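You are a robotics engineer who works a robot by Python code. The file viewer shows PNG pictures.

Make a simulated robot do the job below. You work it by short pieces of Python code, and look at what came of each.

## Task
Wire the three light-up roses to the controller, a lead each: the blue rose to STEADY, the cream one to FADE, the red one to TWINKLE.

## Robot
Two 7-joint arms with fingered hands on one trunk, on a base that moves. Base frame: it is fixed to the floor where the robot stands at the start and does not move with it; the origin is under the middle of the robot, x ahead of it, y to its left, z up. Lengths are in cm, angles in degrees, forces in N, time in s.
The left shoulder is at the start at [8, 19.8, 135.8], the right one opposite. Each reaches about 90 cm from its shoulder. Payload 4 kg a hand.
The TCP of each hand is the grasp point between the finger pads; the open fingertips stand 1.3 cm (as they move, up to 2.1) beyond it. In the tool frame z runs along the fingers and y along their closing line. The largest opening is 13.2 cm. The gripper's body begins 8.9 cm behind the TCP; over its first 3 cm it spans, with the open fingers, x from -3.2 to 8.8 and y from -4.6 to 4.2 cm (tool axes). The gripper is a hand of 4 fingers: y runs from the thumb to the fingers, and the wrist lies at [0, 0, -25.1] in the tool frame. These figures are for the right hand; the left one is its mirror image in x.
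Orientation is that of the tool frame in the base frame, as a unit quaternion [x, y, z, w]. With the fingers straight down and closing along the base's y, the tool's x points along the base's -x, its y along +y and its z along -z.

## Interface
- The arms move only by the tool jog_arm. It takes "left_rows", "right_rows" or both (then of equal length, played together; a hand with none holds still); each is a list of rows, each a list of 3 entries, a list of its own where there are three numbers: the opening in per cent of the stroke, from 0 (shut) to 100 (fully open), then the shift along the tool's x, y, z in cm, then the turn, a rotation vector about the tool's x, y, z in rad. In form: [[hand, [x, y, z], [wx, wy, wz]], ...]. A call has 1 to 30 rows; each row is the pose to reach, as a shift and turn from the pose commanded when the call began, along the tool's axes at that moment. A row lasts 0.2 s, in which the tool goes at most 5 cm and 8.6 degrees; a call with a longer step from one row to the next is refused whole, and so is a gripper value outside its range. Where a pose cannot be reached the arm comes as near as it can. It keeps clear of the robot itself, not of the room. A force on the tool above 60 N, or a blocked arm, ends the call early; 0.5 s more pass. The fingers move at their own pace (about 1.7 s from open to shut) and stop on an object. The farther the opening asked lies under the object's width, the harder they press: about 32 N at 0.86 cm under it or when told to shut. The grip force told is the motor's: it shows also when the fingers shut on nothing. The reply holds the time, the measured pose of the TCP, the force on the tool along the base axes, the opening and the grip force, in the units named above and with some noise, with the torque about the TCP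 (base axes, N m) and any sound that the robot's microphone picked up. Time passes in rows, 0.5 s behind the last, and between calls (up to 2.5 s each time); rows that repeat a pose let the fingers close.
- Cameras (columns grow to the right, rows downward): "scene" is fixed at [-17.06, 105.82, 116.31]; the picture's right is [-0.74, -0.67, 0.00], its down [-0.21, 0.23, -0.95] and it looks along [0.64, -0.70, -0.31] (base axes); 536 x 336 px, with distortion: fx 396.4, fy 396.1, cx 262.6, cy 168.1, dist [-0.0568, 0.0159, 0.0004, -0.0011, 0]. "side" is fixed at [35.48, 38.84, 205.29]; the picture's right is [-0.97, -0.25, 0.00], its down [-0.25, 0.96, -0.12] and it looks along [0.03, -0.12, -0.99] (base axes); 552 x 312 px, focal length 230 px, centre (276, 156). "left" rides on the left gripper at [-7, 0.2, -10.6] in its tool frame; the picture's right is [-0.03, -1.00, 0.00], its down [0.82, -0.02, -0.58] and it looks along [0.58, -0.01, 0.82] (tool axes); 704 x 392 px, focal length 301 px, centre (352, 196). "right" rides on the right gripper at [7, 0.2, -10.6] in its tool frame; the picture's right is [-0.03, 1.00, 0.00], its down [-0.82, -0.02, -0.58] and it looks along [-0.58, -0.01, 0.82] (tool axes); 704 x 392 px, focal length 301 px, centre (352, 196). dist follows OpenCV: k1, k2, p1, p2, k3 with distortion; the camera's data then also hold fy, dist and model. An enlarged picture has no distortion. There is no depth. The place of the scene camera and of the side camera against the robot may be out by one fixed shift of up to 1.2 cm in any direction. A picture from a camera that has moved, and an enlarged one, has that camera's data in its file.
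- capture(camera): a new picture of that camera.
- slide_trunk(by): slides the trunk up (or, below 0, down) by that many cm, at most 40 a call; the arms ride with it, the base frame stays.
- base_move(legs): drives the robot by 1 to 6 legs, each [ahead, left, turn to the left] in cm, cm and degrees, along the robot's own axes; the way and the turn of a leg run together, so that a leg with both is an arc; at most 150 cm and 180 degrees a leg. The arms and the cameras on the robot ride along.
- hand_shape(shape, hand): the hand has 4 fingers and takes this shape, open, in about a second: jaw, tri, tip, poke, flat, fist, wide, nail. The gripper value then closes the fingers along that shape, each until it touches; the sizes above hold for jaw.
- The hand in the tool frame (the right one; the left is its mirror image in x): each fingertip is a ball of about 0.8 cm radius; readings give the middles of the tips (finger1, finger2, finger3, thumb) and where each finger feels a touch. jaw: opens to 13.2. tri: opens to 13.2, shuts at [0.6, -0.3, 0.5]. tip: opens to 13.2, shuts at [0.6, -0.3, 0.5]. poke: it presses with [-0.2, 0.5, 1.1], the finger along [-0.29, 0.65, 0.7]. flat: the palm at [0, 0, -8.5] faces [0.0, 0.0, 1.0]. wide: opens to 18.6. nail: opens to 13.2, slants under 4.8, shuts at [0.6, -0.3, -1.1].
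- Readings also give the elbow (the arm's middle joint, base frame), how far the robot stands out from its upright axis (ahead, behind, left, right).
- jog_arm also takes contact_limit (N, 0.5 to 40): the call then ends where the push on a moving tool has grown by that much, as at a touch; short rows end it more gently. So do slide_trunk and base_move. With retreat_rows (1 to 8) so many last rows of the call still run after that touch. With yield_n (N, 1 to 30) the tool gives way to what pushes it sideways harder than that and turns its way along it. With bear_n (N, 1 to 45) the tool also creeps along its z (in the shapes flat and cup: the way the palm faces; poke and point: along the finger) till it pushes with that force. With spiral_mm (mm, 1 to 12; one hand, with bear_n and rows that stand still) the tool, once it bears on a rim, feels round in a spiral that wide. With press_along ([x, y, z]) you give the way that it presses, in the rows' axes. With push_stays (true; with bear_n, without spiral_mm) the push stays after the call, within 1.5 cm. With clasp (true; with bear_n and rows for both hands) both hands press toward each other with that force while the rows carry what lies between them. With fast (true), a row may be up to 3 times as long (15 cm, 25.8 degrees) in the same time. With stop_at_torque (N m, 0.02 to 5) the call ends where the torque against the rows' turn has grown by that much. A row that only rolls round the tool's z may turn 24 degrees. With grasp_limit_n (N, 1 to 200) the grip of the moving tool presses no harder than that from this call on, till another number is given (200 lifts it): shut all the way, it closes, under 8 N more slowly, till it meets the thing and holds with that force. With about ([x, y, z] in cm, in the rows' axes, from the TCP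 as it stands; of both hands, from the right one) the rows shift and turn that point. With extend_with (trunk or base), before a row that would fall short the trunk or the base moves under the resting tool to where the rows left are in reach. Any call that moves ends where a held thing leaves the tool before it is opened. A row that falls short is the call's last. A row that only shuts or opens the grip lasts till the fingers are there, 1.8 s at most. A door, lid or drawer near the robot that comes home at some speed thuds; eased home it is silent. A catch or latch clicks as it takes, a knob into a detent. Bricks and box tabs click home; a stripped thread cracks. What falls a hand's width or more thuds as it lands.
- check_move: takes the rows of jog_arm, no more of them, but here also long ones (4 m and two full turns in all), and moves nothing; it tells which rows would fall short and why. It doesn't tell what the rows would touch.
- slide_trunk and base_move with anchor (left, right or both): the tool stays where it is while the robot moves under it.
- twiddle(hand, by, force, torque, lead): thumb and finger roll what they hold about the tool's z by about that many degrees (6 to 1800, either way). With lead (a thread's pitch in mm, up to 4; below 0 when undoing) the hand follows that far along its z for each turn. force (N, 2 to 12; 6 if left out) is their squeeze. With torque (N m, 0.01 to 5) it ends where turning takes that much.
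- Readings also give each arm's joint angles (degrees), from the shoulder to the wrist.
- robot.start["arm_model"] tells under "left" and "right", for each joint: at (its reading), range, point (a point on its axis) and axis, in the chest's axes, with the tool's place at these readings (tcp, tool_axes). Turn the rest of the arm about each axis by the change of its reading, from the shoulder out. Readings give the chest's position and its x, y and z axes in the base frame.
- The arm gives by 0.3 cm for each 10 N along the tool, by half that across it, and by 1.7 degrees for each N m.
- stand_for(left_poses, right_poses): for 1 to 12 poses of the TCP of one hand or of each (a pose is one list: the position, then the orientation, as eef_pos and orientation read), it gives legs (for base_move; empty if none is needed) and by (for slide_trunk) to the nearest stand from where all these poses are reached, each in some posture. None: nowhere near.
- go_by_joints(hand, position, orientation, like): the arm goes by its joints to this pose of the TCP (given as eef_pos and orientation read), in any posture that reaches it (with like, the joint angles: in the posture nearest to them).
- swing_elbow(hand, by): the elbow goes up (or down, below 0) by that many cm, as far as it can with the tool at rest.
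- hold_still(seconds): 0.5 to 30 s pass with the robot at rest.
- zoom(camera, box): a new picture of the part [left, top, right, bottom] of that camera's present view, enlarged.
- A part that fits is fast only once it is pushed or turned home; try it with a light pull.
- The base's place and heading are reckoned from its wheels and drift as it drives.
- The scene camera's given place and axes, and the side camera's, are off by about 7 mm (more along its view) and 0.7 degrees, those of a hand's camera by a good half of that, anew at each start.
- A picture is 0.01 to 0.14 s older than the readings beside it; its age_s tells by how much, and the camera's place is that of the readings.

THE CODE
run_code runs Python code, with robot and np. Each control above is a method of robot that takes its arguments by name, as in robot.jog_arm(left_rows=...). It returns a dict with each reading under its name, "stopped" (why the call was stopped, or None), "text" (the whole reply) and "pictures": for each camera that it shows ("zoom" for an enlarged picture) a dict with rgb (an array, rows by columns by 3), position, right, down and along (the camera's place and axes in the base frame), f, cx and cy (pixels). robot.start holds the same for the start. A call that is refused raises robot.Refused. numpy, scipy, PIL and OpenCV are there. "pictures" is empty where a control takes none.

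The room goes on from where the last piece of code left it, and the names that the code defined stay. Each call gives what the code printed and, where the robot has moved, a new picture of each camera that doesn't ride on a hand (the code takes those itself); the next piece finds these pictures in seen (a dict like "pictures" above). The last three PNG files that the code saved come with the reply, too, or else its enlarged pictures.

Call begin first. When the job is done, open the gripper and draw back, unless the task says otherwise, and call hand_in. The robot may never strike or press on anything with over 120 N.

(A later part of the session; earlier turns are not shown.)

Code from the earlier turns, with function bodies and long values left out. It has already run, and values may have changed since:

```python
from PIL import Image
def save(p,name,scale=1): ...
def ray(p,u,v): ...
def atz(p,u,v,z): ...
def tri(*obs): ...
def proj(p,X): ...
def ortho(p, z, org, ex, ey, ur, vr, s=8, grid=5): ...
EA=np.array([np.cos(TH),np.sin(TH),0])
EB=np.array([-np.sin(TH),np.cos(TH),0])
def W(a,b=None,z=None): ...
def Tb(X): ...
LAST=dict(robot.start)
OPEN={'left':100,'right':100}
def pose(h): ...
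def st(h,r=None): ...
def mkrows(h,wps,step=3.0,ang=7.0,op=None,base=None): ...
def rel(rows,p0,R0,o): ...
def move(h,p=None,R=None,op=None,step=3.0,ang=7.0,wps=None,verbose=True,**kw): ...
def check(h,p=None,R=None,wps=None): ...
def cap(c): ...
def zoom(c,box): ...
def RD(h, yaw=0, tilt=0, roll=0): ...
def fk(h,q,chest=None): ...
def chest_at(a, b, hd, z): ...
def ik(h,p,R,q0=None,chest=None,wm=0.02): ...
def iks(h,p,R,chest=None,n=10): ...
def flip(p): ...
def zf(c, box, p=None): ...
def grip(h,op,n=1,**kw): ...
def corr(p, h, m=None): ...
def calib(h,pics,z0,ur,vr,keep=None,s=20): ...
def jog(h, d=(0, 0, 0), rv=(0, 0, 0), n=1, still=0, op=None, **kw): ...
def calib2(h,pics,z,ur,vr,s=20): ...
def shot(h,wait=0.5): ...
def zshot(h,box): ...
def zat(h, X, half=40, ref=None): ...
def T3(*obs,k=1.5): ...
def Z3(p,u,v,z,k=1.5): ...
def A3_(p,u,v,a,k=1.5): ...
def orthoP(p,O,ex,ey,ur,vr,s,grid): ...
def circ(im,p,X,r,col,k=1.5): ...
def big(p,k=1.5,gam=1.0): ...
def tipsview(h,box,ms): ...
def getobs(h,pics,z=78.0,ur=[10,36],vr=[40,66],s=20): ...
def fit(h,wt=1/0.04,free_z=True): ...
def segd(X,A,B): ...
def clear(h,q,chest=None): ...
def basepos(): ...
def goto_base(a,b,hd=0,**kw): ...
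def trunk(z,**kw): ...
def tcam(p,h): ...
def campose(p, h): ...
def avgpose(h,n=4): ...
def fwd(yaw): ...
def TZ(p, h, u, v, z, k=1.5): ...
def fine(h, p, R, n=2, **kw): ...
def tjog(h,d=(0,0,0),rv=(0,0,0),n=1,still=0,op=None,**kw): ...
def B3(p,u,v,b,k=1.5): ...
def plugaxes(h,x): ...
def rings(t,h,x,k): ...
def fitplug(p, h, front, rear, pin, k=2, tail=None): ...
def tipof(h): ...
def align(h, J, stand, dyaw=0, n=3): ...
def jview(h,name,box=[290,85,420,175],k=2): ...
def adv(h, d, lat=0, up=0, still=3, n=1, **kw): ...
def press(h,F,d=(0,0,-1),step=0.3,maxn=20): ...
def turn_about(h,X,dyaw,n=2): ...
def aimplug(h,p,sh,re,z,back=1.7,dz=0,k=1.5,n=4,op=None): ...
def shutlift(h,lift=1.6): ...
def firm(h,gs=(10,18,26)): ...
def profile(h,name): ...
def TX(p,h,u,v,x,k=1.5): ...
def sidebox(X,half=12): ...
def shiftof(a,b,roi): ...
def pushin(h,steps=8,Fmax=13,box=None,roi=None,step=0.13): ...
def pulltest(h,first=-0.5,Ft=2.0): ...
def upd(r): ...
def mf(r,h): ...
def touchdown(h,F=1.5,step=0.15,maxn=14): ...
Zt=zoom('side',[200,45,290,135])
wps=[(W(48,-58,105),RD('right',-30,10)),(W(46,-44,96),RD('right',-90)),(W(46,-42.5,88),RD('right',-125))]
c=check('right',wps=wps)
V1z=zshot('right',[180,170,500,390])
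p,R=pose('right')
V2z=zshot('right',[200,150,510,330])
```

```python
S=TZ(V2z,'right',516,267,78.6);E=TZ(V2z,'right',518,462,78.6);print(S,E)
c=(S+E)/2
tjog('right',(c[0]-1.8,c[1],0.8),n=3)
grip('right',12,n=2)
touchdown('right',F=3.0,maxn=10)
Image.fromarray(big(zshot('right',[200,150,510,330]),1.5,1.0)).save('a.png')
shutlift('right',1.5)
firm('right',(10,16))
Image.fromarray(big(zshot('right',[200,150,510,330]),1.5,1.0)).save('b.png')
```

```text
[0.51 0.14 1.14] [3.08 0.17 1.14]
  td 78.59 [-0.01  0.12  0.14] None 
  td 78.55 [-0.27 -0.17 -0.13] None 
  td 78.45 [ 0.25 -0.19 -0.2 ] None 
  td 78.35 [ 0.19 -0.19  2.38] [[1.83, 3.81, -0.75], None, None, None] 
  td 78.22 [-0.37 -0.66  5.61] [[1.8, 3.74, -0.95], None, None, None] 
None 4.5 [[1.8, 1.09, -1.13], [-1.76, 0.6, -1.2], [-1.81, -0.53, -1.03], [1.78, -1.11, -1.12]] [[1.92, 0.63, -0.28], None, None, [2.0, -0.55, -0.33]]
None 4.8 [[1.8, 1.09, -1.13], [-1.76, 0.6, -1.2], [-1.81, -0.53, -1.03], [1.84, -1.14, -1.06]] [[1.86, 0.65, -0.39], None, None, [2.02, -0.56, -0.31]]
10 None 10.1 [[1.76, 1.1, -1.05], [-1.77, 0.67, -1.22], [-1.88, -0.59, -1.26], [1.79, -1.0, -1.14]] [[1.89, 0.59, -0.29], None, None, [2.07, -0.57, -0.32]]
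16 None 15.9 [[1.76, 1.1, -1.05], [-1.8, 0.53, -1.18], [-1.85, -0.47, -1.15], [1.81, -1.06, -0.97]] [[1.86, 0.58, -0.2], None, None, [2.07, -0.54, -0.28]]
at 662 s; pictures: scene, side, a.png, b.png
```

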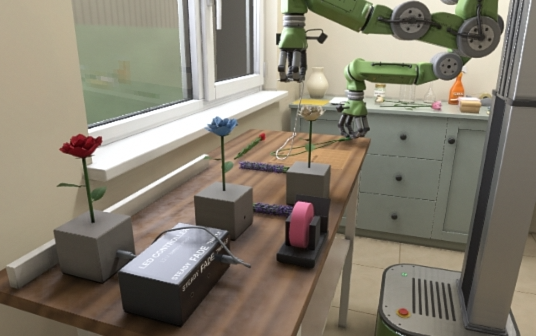

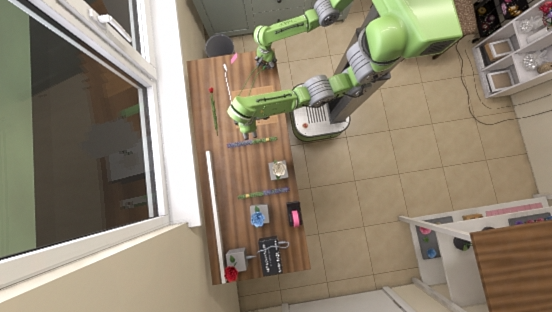

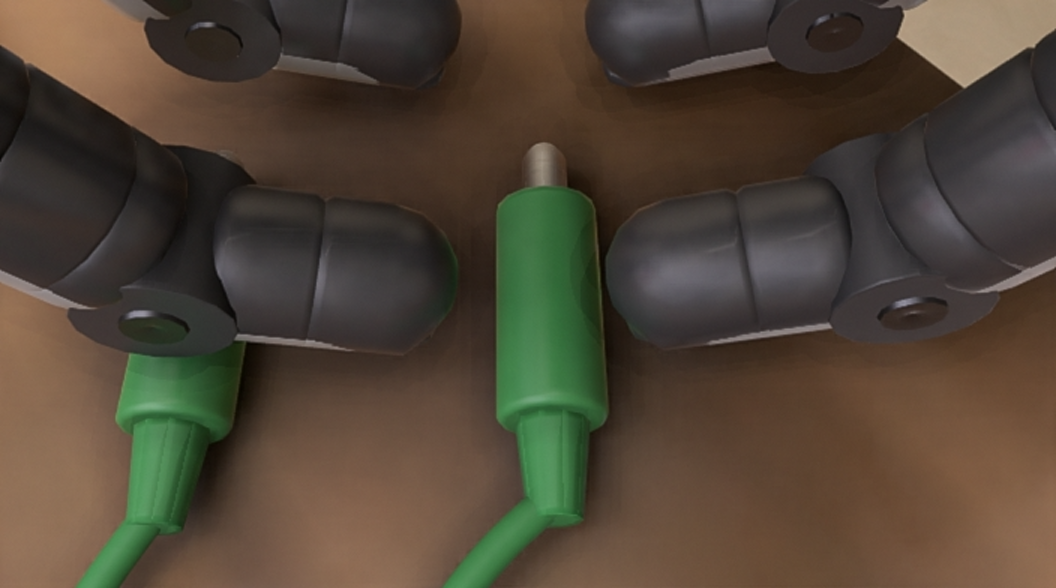

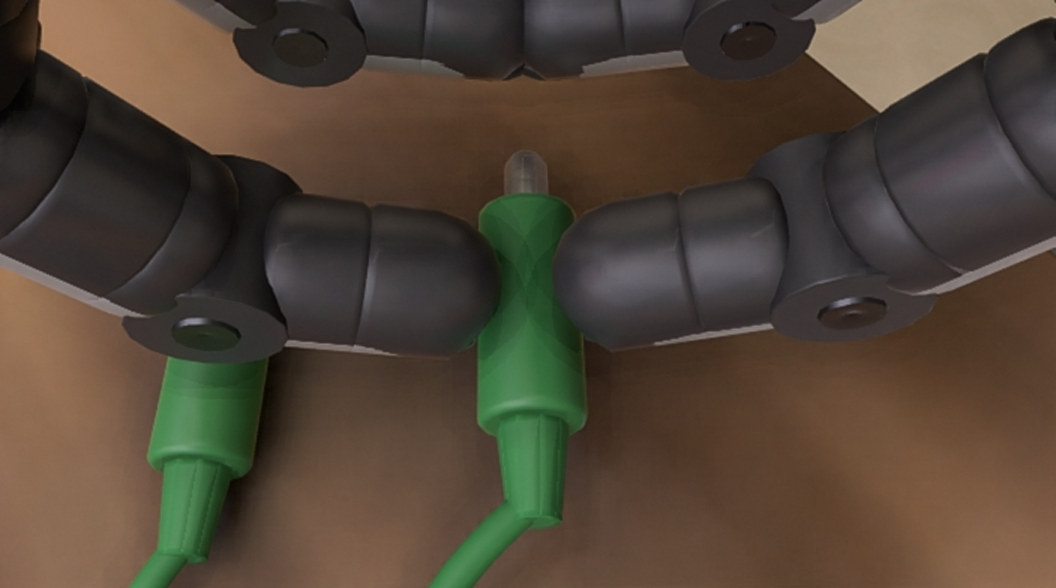

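```python
move('right',wps=[(W(43,-47,83),RD('right',-125)),(W(58.5,-46,82),RD('right',-90))],step=0.8,ang=4);print(LAST.get('right_touch'))
move('right',W(58.5,-46,78.9),RD('right',-90),step=0.5,contact_limit=3)
touchdown('right',F=1.0,maxn=7)
grip('right',13,n=2)
touchdown('right',F=2.5,maxn=7)
Image.fromarray(big(zshot('right',[200,150,510,330]),1.5,1.0)).save('a.png')
```

```text
right T [ 58.48 -46.02  82.  ] x [ 0.  1. -0.] z [ 0. -0. -1.] F [-0.17 -0.91 -1.4 ] w 0.03 g 16.0 stop None t 667.2
[[1.82, 0.53, -0.23], None, None, [1.84, -0.62, -0.18]]
STOPPED stopped in row 3 (right hand): the held thing left the tool; the commanded pose is now the measured one
right T [ 58.47 -46.06  81.28] x [ 0.  1. -0.] z [ 0.01 -0.   -1.  ] F [ 0.33  0.51 -0.1 ] w 0.03 g 16.3 stop stopped in row 3 (right hand): the held thing left the tool; the commanded pose is now the measured one t 668.2
  td 81.1 [ 0.01 -0.3  -0.09] None 
  td 81.14 [0.06 0.06 0.49] None 
  td 80.83 [-0.25 -0.03  0.38] None 
  td 80.69 [ 0.1   0.08 -0.06] None 
  td 80.54 [-0.27  0.23 -0.15] None 
  td 80.32 [ 0.27 -0.25 -0.08] None 
  td 80.27 [ 0.16  0.1  -0.03] None 
  td 80.03 [ 0.17  0.22 -0.45] None 
  td 79.87 [ 0.3  -0.09 -0.06] None 
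  td 79.73 [ 0.14 -0.09  0.23] None 
  td 79.65 [ 0.    0.06 -0.18] None 
  td 79.48 [-0.01  0.26  0.06] None 
  td 79.38 [ 0.19 -0.07  0.1 ] None 
  td 79.16 [-0.09 -0.3  -0.16] None
at 683 s; pictures: scene, side, a.png
```

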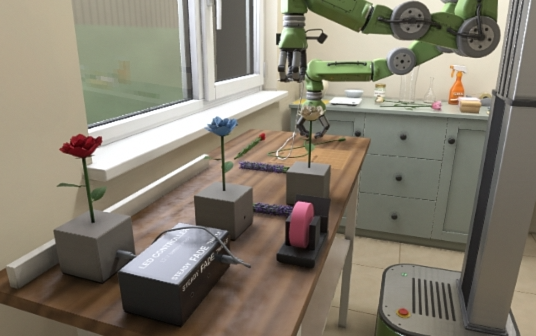

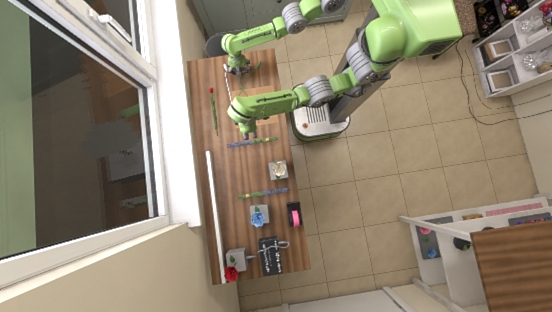

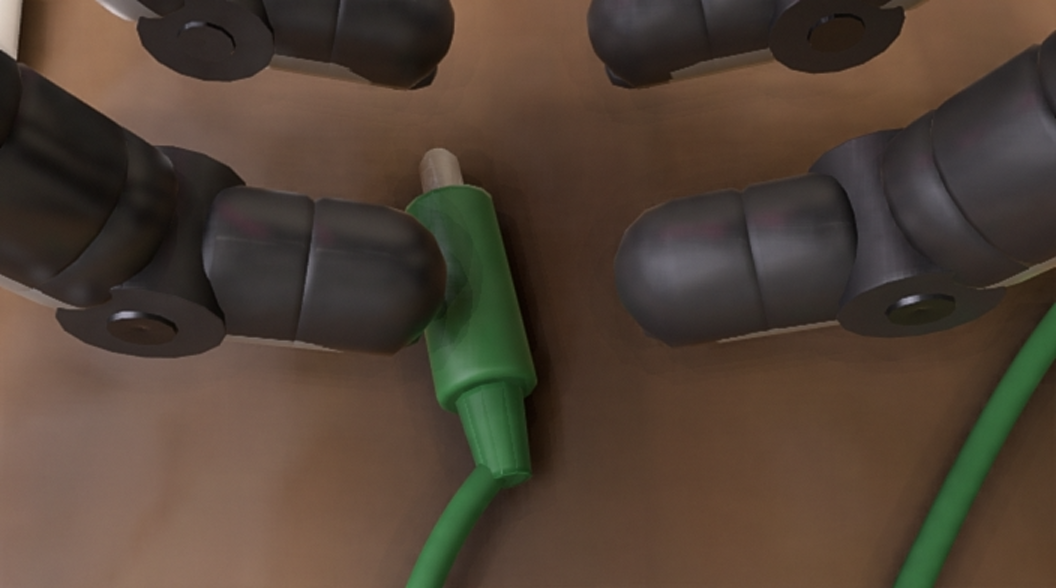

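```python
V3z=zshot('right',[200,150,510,330])
grip('right',24,n=2)
aimplug('right',V3z,(448,203),(487,388),78.6,back=1.4-3.6,dz=0.5,n=4);st('right')
touchdown('right',F=2.5,maxn=10)
Image.fromarray(big(zshot('right',[200,150,510,330]),1.5,1.0)).save('a.png')
```

```text
S [-0.2   1.01  0.66] len 2.60762480353167 turn -11.1265605450247 shift [-0.59  1.09]
right T [ 59.46 -46.65  78.79] x [-0.18  0.98 -0.  ] z [-0.01 -0.   -1.  ] F [ 0.54 -0.01  0.1 ] w 2.9 g 0.1 stop None t 685.1
  td 78.62 [ 0.08 -0.2   0.07] None 
  td 78.25 [-0.18  0.09  0.08] None 
  td 78.22 [0.04 0.47 0.01] None 
  td 78.05 [-0.09 -0.26  0.19] None 
  td 78.02 [-0.11 -0.17  0.18] None 
  td 77.69 [ 0.1  -0.01 -0.01] None 
  td 77.75 [-0.36 -0.14  2.48] [[1.95, 1.9, -0.2], None, [-1.65, -1.85, -0.26], [1.66, -2.17, -0.29]] 
  td 77.73 [-0.25 -0.52  3.7 ] [[1.98, 1.89, -0.24], [-1.66, 1.89, -0.33], [-1.71, -1.9, -0.31], [1.87, -2.42, -0.31]]
at 693 s; pictures: scene, side, a.png
```

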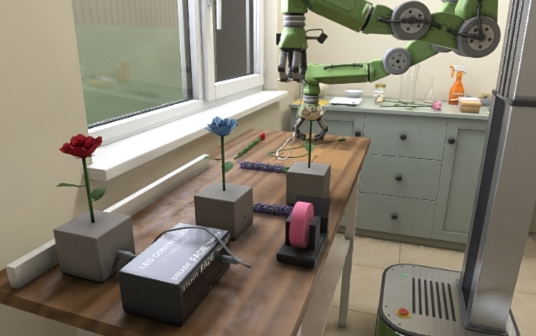

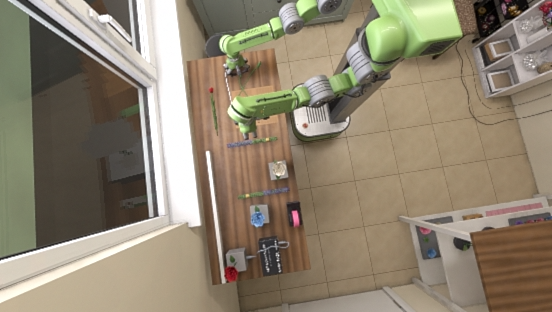

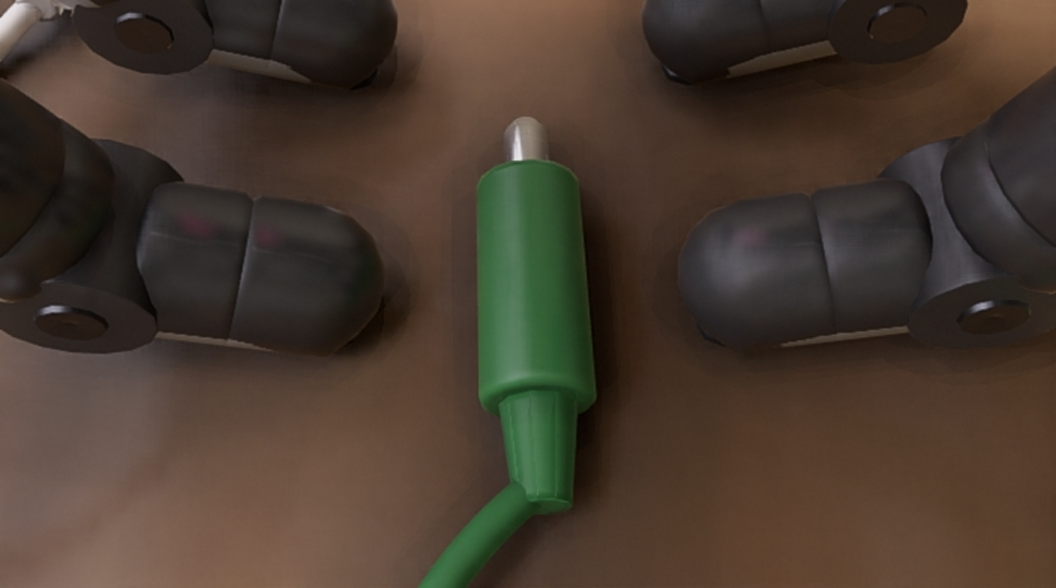

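```python
shutlift('right',1.5)
firm('right',(10,20))
t=LAST.get('right_touch')
if t and t[0] and t[0][2]<-0.7:
    wps=[(W(60,-44,88),RD('right',-85)),(W(68,-43,95),RD('right',-80,0,15)),(W(74,-41,97),RD('right',-75,0,22))]
    print(check('right',wps=wps)[:200])
    move('right',wps=wps,step=0.9,ang=4);print(LAST.get('right_touch'))
save(zoom('scene',[230,60,380,190]),'a.png',1.8)
save(zoom('side',[200,45,290,135]),'b.png',2)
```

```text
None 0.0 [[1.71, 1.26, -1.16], [-1.81, 1.29, -1.1], [-1.85, -1.14, -1.08], [1.88, -1.56, -1.1]] [[1.8, 1.11, -0.5], [-1.76, 1.26, -0.29], [-1.92, -1.15, -0.24], [1.91, -1.23, -0.35]]
None 5.3 [[1.8, 1.01, -1.07], [-1.85, 0.74, -1.25], [-1.8, -0.43, -1.2], [1.89, -1.16, -1.09]] [[2.05, 0.52, -0.25], None, None, [2.27, -0.7, -0.37]]
10 None 9.7 [[1.8, 1.01, -1.07], [-1.79, 0.61, -1.1], [-1.76, -0.52, -1.09], [1.85, -1.22, -0.98]] [[2.22, 0.49, -0.29], None, None, [1.99, -0.63, -0.33]]
20 stopped in row 4 (right hand): the held thing left the tool; the commanded pose is now the measured one 20.1 [[1.85, 0.39, -1.22], [-1.79, 0.61, -1.1], [-1.76, -0.52, -1.09], [1.94, -0.63, -1.34]] None
at 697 s; pictures: scene, side, a.png, b.png
```

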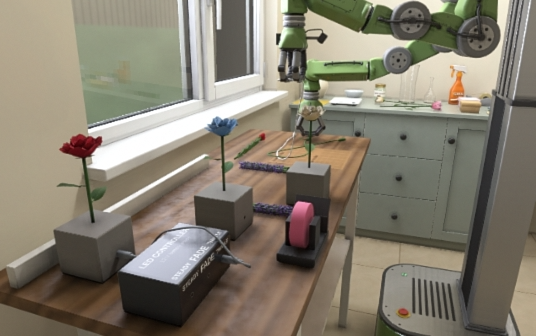

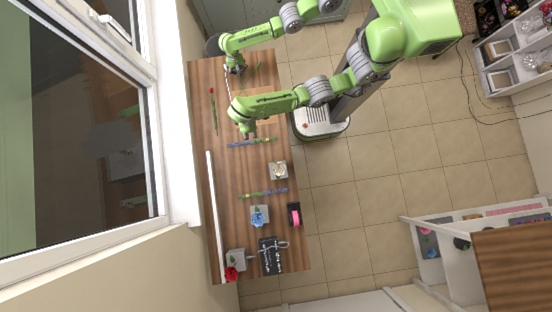

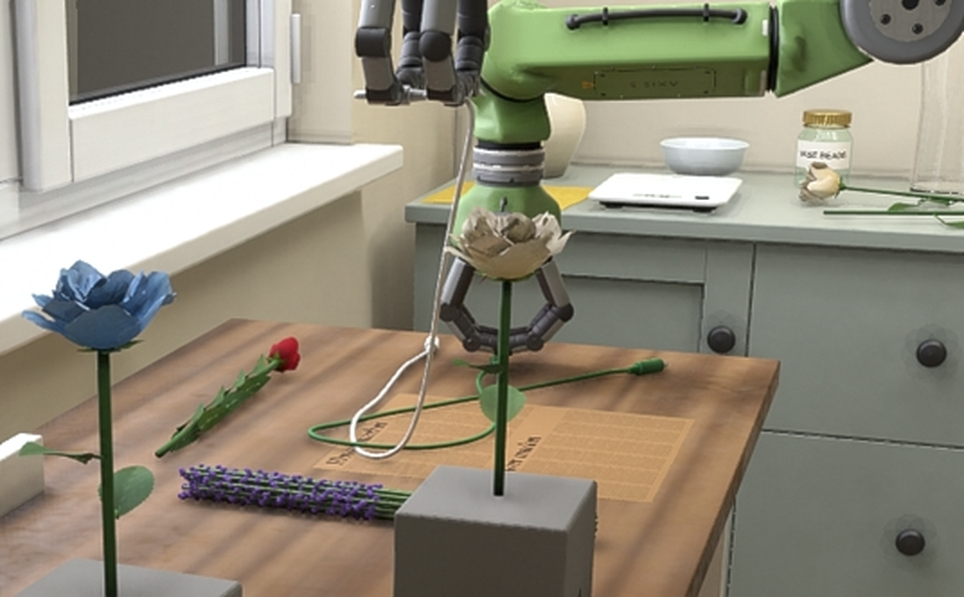

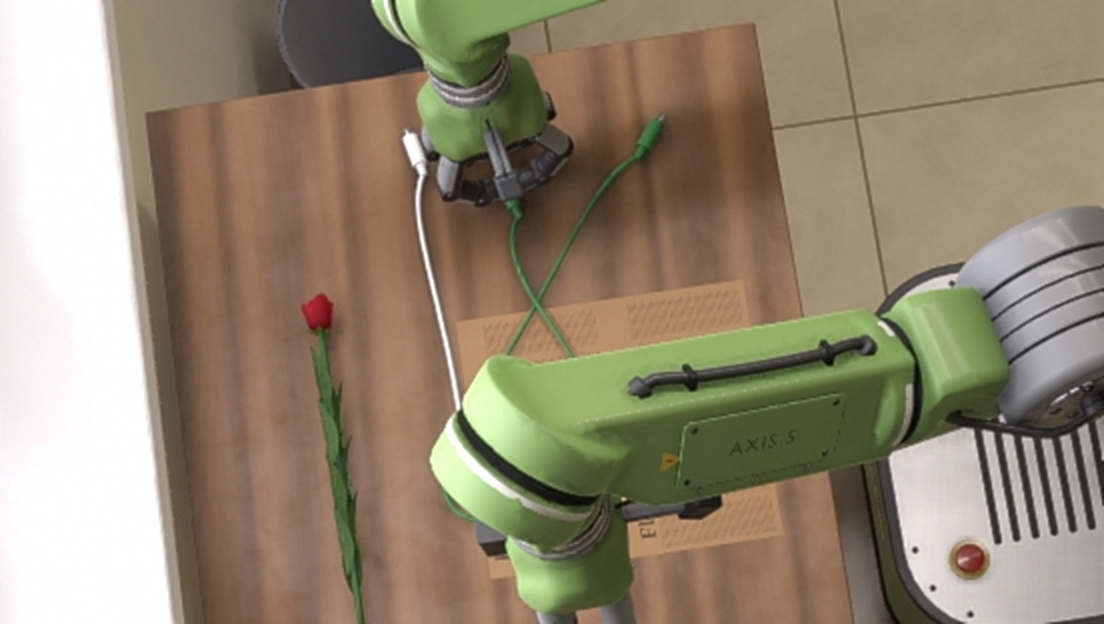

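```python
def shutlift(h,lift=1.5):
    OPEN[h]=0
    for i in range(4):
        r=upd(robot.jog_arm(**{h+'_rows':[[0,[0,0,0],[0,0,0]]]*4},grasp_limit_n=5,bear_n=3));print(' shut',r['stopped'],r[h+'_gripper_force'],r[h+'_fingertips'],r.get(h+'_touch'))
        if r[h+'_gripper_force']>2.5 and not r['stopped']: break
    r=tjog(h,(0,0,-lift),n=3,still=3);print(' lift',r['stopped'],r[h+'_gripper_force'],r[h+'_fingertips'],r.get(h+'_touch'))
grip('right',24,n=3)
V4z=zshot('right',[200,150,510,350]);Image.fromarray(big(V4z,1.5,1.0)).save('a.png');st('right')
```

```text
right T [ 59.58 -46.68  79.1 ] x [-0.18  0.98 -0.  ] z [-0.01 -0.   -1.  ] F [ 0.11 -0.26 -0.8 ] w 2.99 g 0.0 stop None t 699.0
at 699 s; pictures: scene, side, a.png
```

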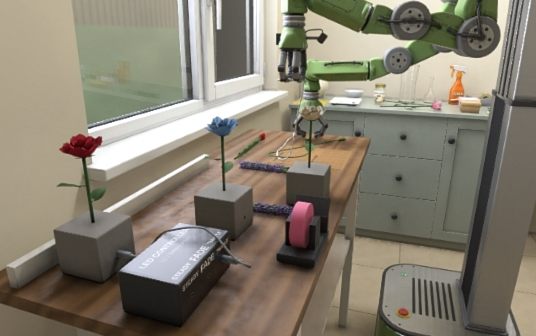

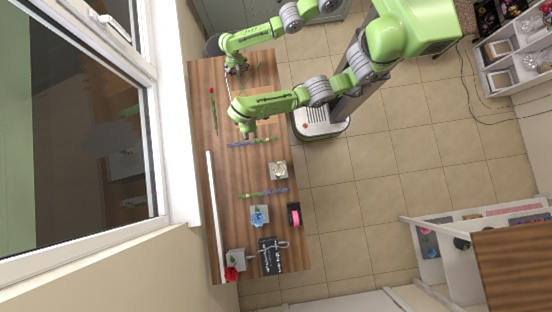

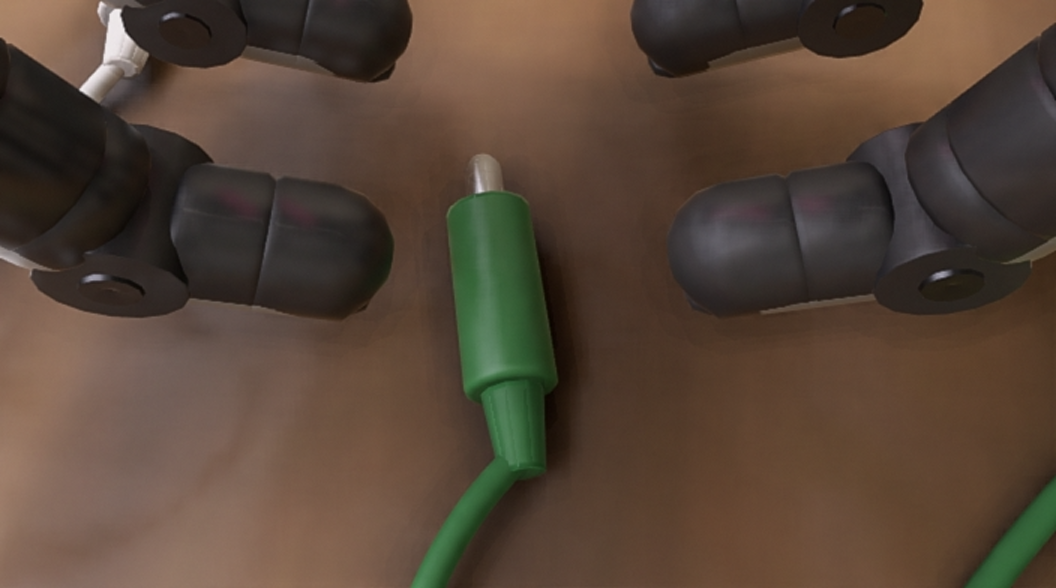

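```python
aimplug('right',V4z,(488,207),(511,385),78.6,back=1.4-3.6,dz=0.8,n=4);st('right')
grip('right',13,n=2)
touchdown('right',F=2.5,maxn=8)
shutlift('right',1.2)
t=LAST.get('right_touch')
if t and t[0] and t[0][2]<-0.7: firm('right',(10,20))
Image.fromarray(big(zshot('right',[200,150,510,350]),1.5,1.0)).save('a.png')
```

```text
S [0.34 0.54 0.46] len 2.5826517365557145 turn -6.224620143287625 shift [-0.05  0.58]
right T [ 60.05 -46.66  78.32] x [-0.29  0.96 -0.  ] z [-0. -0. -1.] F [ 0.97 -0.53 -1.1 ] w 2.99 g 0.1 stop None t 700.3
  td 78.29 [-0.11 -0.19 -0.16] None 
  td 77.98 [ 0.57 -0.13  0.02] None 
  td 77.75 [ 0.14  0.12 -0.09] None 
  td 77.71 [0.19 0.04 0.56] None 
  td 77.68 [0.31 0.57 2.68] [[1.88, 1.58, -0.28], [-1.82, 1.57, -0.26], [-1.79, -1.62, -0.31], None] 
 shut None 4.3 [[1.81, 1.15, -1.21], [-1.78, 0.61, -1.16], [-1.75, -0.58, -1.16], [1.91, -1.16, -1.19]] [[1.8, 0.52, -1.0], None, None, [1.93, -0.67, -0.96]]
 lift None 4.5 [[1.78, 1.09, -1.1], [-1.78, 0.61, -1.16], [-1.75, -0.58, -1.16], [1.85, -1.18, -1.18]] [[1.76, 0.45, -1.0], None, None, [1.9, -0.59, -1.04]]
10 None 9.9 [[1.78, 1.09, -1.1], [-1.74, 0.63, -1.01], [-1.78, -0.49, -1.1], [1.82, -1.2, -1.07]] [[1.83, 0.47, -1.01], None, None, [1.78, -0.6, -1.01]]
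20 None 20.1 [[1.76, 0.99, -1.14], [-1.81, 0.57, -1.14], [-1.84, -0.51, -1.2], [1.85, -1.12, -1.08]] [[1.82, 0.45, -0.97], None, None, [1.94, -0.57, -1.02]]
at 711 s; pictures: scene, side, a.png
```

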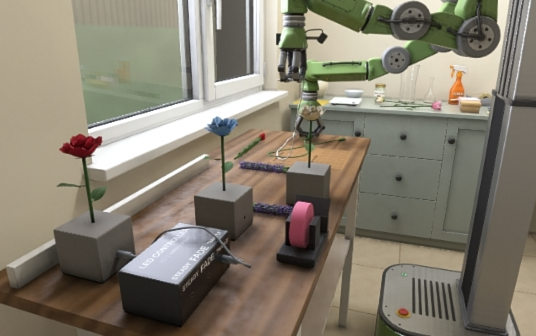

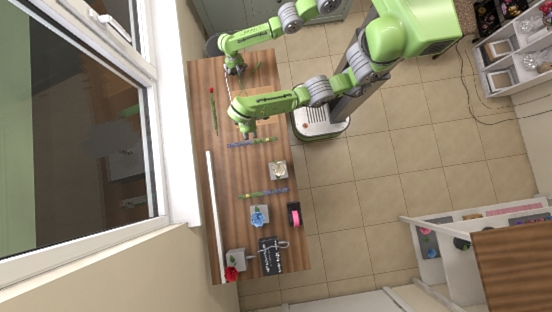

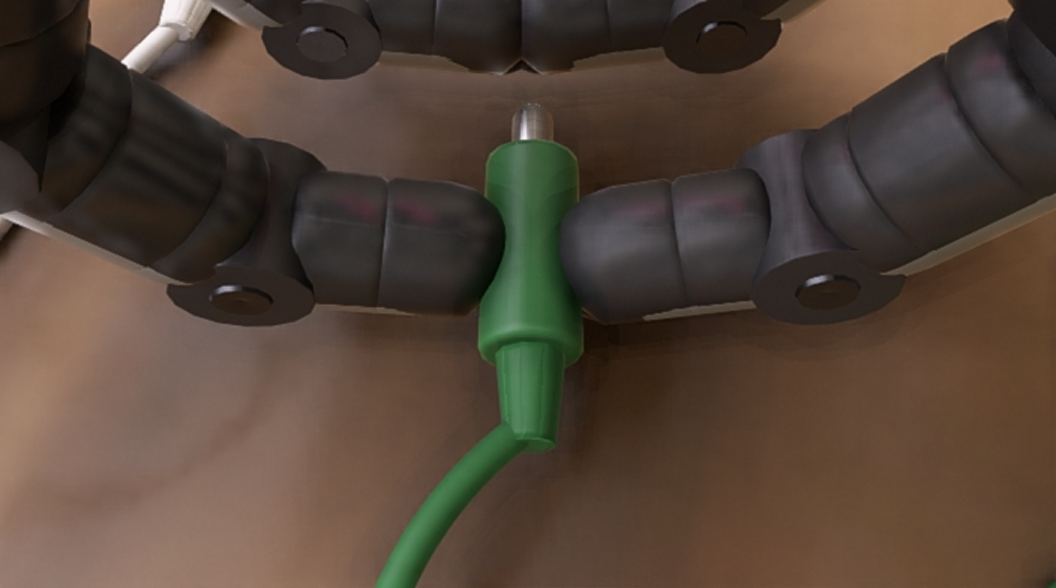

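```python
wps=[(W(60,-45,88),RD('right',-80)),(W(68,-44,96),RD('right',-80,0,15)),(W(75,-42,101),RD('right',-75,0,25))]
print(check('right',wps=wps)[:200])
move('right',wps=wps,step=0.9,ang=4);print(LAST.get('right_touch'))
save(zoom('scene',[230,60,380,190]),'a.png',1.8)
save(zoom('side',[200,45,290,135]),'b.png',2)
```

```text
every row is in reach
right fingertips at the last pose, as now bent (base frame): [[84.8, -7.5, 102.4], [86.6, -10.6, 102.3], [85.9, -11.2, 101.9], [83.3, -8.6, 101.5]]
right T [ 74.96 -42.1  100.99] x [-0.25  0.97 -0.  ] z [ 0.41  0.11 -0.91] F [0.17 0.14 0.3 ] w 0.13 g 19.9 stop None t 718.4
[[1.98, 0.53, -0.94], None, None, [1.86, -0.56, -0.88]]
at 718 s; pictures: scene, side, a.png, b.png
```

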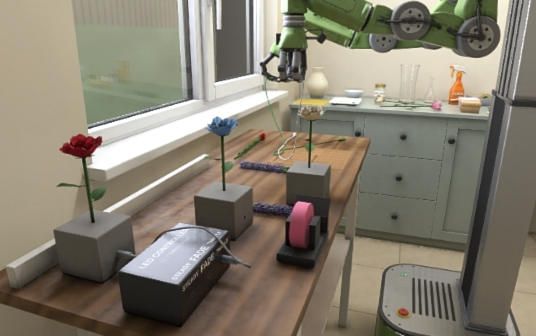

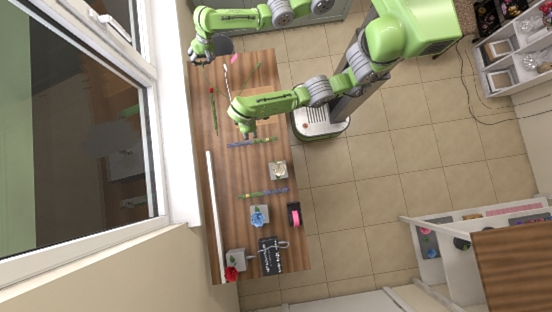

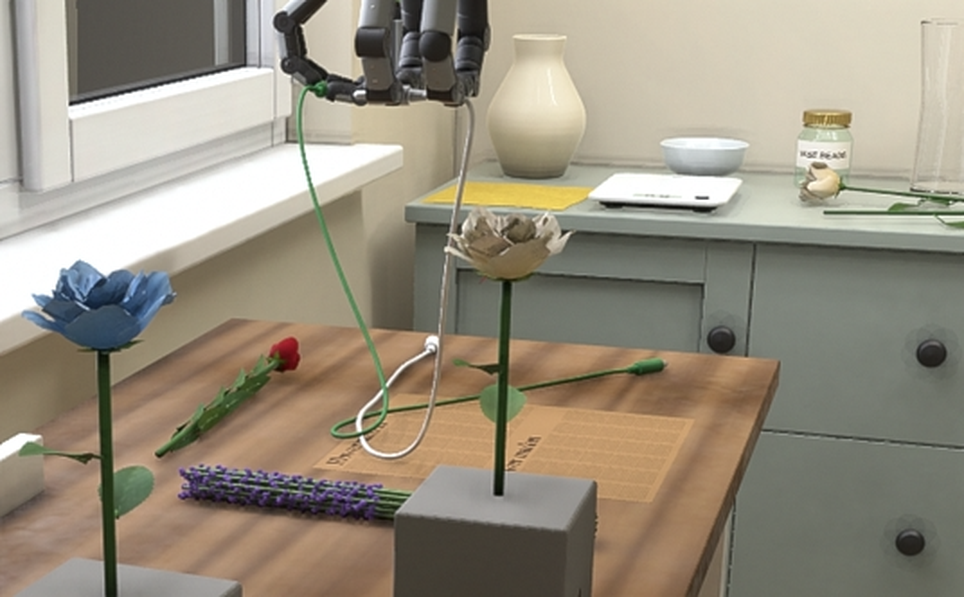

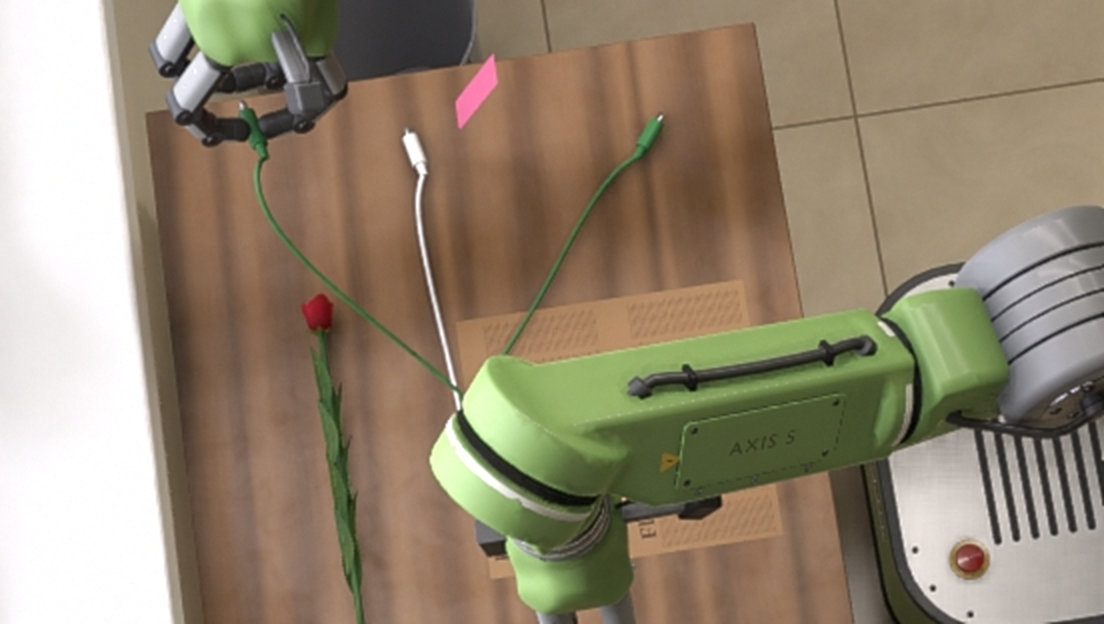

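```python
move('right',W(76,-39,112),RD('right',-75,0,30),step=0.9,ang=4);print(LAST['right_joint angles'])
save(zoom('scene',[240,100,340,180]),'a.png',1.8)
Image.fromarray(big(shot('left'),1.5,1.0)).save('b.png')
```

```text
right T [ 75.97 -38.87 112.03] x [-0.26  0.97 -0.  ] z [ 0.48  0.12 -0.87] F [ 0.25 -0.43  0.3 ] w 0.13 g 20.8 stop None t 722.2
[-12.2, 28.8, 56.7, 36.7, 38.3, -112.7, 34.0]
at 723 s; pictures: scene, side, a.png, b.png
```

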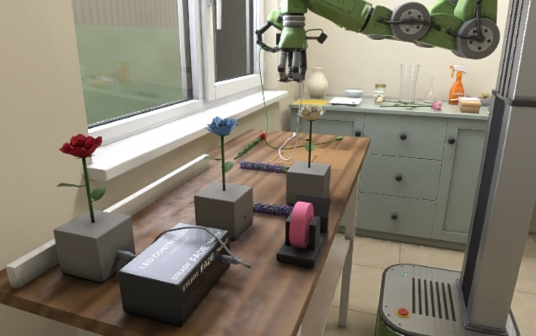

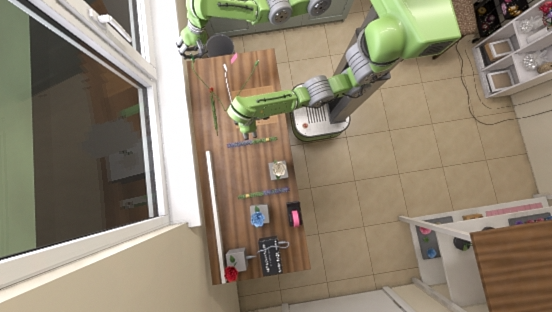

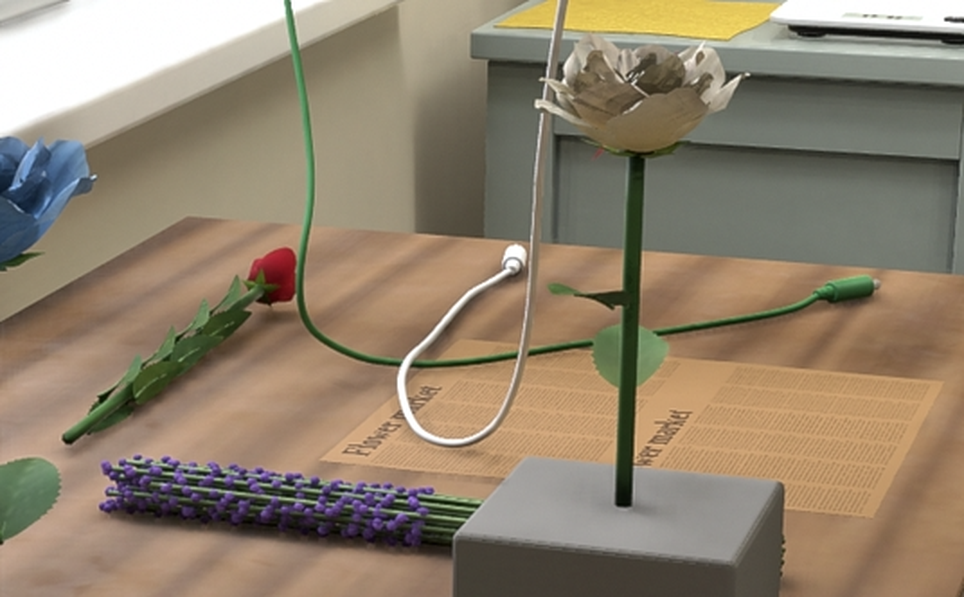

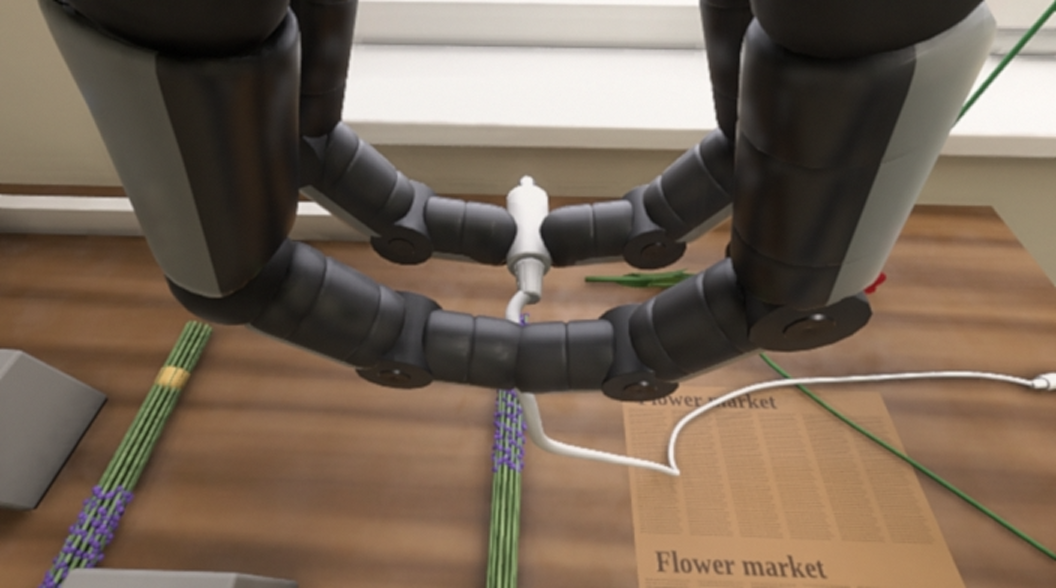

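```python
trunk(141,anchor='right');st('left');st('right')
wps=[(W(57,-7,122),RD('left',0,25)),(W(57,-9,134),RD('left',0,45)),(W(56,-10,143),RD('left',0,55))]
c=check('left',wps=wps);print(c[:300])
if c.startswith('every'):
    move('left',wps=wps[:2],step=0.9,ang=4)
    save(zoom('scene',[240,100,340,180]),'a.png',1.8)
    move('left',wps=wps[2:],step=0.6,ang=4);print(LAST.get('left_touch'),LAST['left_joint angles'])
    save(zoom('scene',[240,100,340,180]),'b.png',1.8)
```

```text
chest 141.19 None
left T [ 56.02  -5.18 111.88] x [ 1. -0. -0.] z [-0. -0. -1.] F [0.88 0.28 0.5 ] w 0.02 g 25.9 stop None t 724.6
right T [ 75.91 -38.9  112.02] x [-0.26  0.97 -0.01] z [ 0.48  0.12 -0.87] F [-0.33  0.25 -0.6 ] w 0.13 g 19.9 stop None t 724.6
every row is in reach
left fingertips at the last pose, as now bent (base frame): [[53.7, 11.8, 142.2], [55.9, 11.9, 145.1], [55.1, 13.7, 145.1], [53.4, 12.4, 142.2]]
left T [ 57.23  -9.03 133.91] x [0.71 0.   0.7 ] z [ 0.7   0.   -0.71] F [-0.89 -0.05  0.2 ] w 0.02 g 26.3 stop None t 730.5
left T [ 55.85  -9.98 143.11] x [0.57 0.   0.82] z [ 0.82 -0.   -0.57] F [-0.21 -0.24 -0.4 ] w 0.02 g 26.1 stop None t 735.4
[None, [1.87, 0.57, -0.92], [1.82, -0.54, -0.92], None] [8.7, -1.9, 96.7, 78.8, 81.7, -163.5, -17.0]
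at 736 s; pictures: scene, side, a.png, b.png
```

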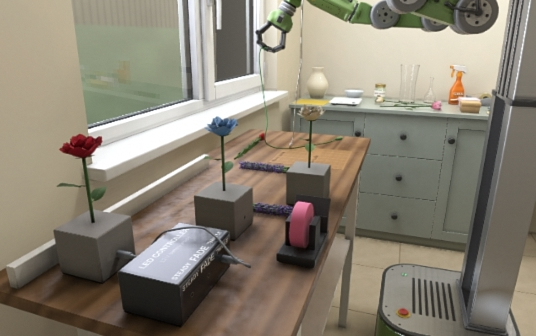

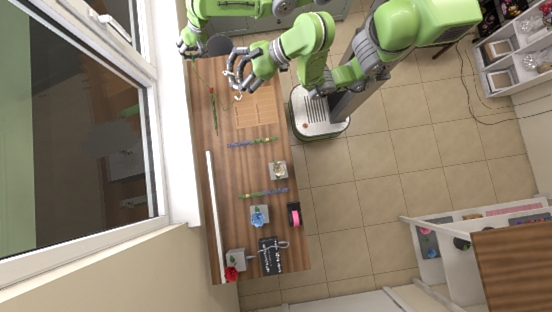

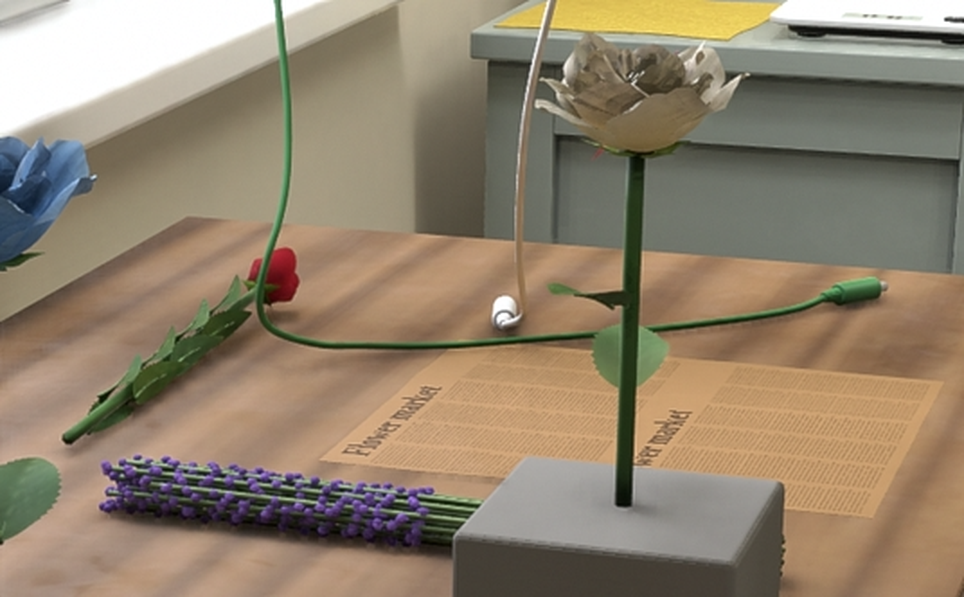

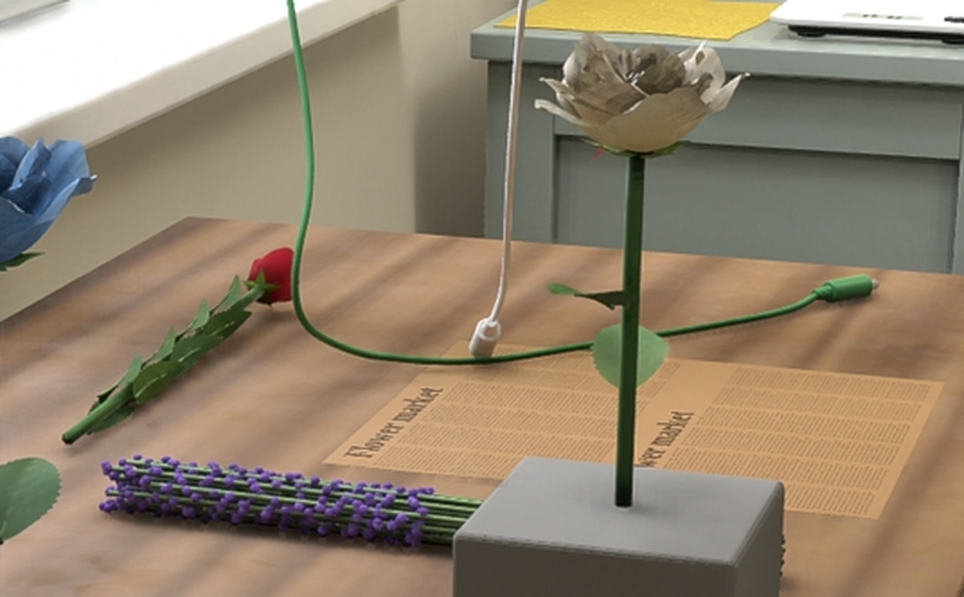

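```python
wps=[(W(58,-12,147),RD('left',0,68)),(W(54,-12,148),RD('left',0,78))]
c=check('left',wps=wps);print(c[:300])
if c.startswith('every'):
    move('left',wps=wps,step=0.4,ang=3);print(LAST.get('left_touch'),LAST['left_joint angles'])
    upd(robot.hold_still(seconds=1.5))
    Sa=zoom('scene',[240,100,340,180]);save(Sa,'a.png',1.8)
    Zt=zoom('side',[200,45,290,135]);Image.fromarray(ortho(Zt,78.3,[0,0],-EB,EA,[0,62],[30,92],s=14,grid=5)).save('b.png')
```

```text
every row is in reach
left fingertips at the last pose, as now bent (base frame): [[53.0, 9.3, 146.4], [54.0, 8.9, 150.0], [53.2, 10.7, 150.0], [52.7, 9.9, 146.4]]
left T [ 53.81 -12.15 147.87] x [0.21 0.   0.98] z [ 0.98  0.   -0.21] F [ 0.14 -0.93  0.2 ] w 0.02 g 26.2 stop None t 742.3
[None, [1.83, 0.63, -0.79], [1.85, -0.5, -0.92], None] [4.0, -0.2, 75.9, 111.4, 57.7, -140.4, -35.3]
at 744 s; pictures: scene, side, a.png, b.png
```

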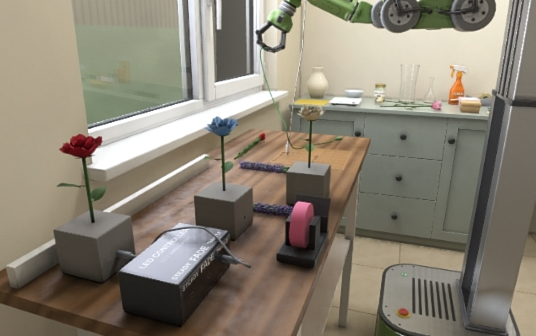

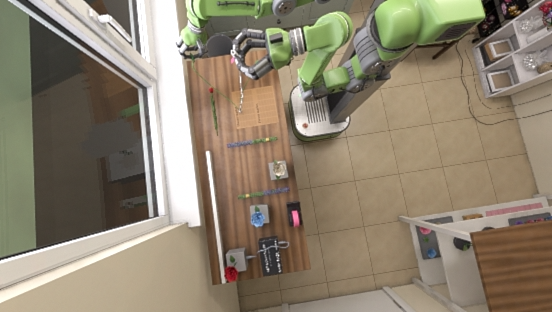

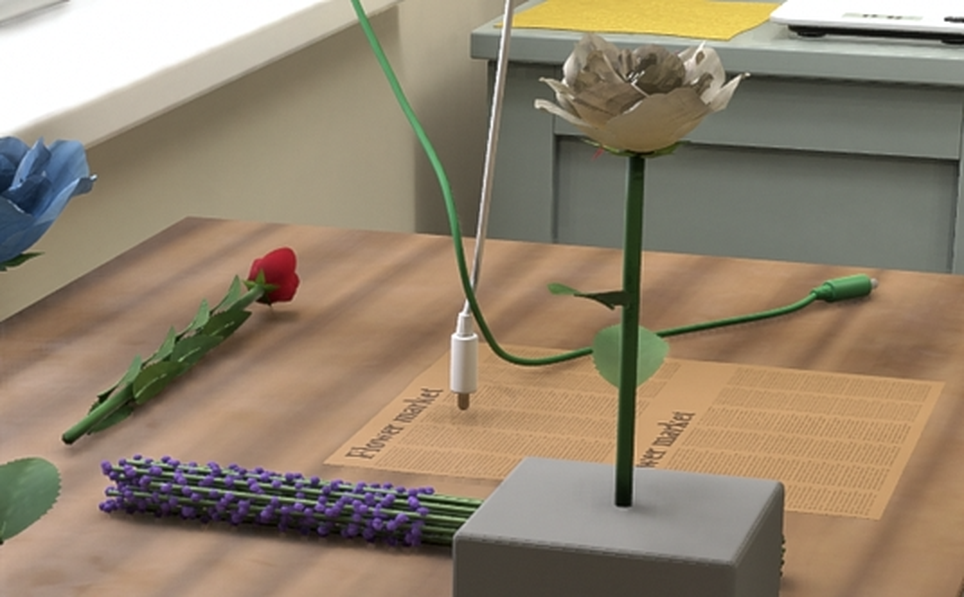

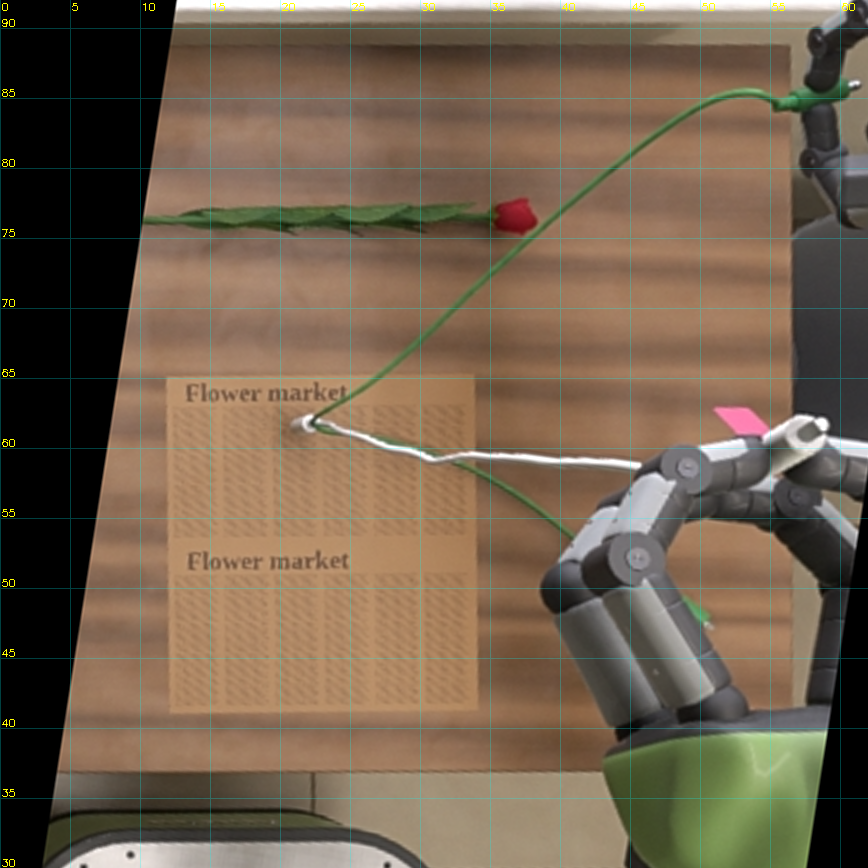

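```python
wps=[(W(61,-22,149),RD('left',0,78)),(W(62,-23,153),RD('left',0,80))]
c=check('left',wps=wps);print(c[:300])
if c.startswith('every'):
    move('left',wps=wps,step=0.4,ang=3);print(LAST['left_joint angles'])
    move('right',wps=[(W(70,-42,100),RD('right',-80,0,18)),(W(66,-45,88),RD('right',-85,0,8))],step=0.8,ang=4)
    upd(robot.hold_still(seconds=1.5))
    Sa=zoom('scene',[240,100,340,180]);save(Sa,'a.png',1.8)
    Zt=zoom('side',[200,45,290,135]);Image.fromarray(ortho(Zt,78.3,[0,0],-EB,EA,[0,62],[30,92],s=14,grid=5)).save('b.png')
```

```text
every row is in reach
left fingertips at the last pose, as now bent (base frame): [[64.8, 2.5, 151.5], [65.6, 2.0, 155.0], [64.9, 3.9, 155.0], [64.5, 3.2, 151.5]]
left T [ 61.99 -23.03 152.97] x [0.18 0.   0.98] z [ 0.98  0.01 -0.18] F [ 0.54 -0.77 -0.5 ] w 0.02 g 25.5 stop None t 754.0
[-21.1, 26.6, 58.7, 97.6, 24.2, -128.8, -44.7]
right T [ 66.08 -45.12  87.97] x [-0.08  1.    0.  ] z [ 0.14  0.01 -0.99] F [0.08 0.18 0.  ] w 0.11 g 20.2 stop None t 762.9
at 765 s; pictures: scene, side, a.png, b.png
```

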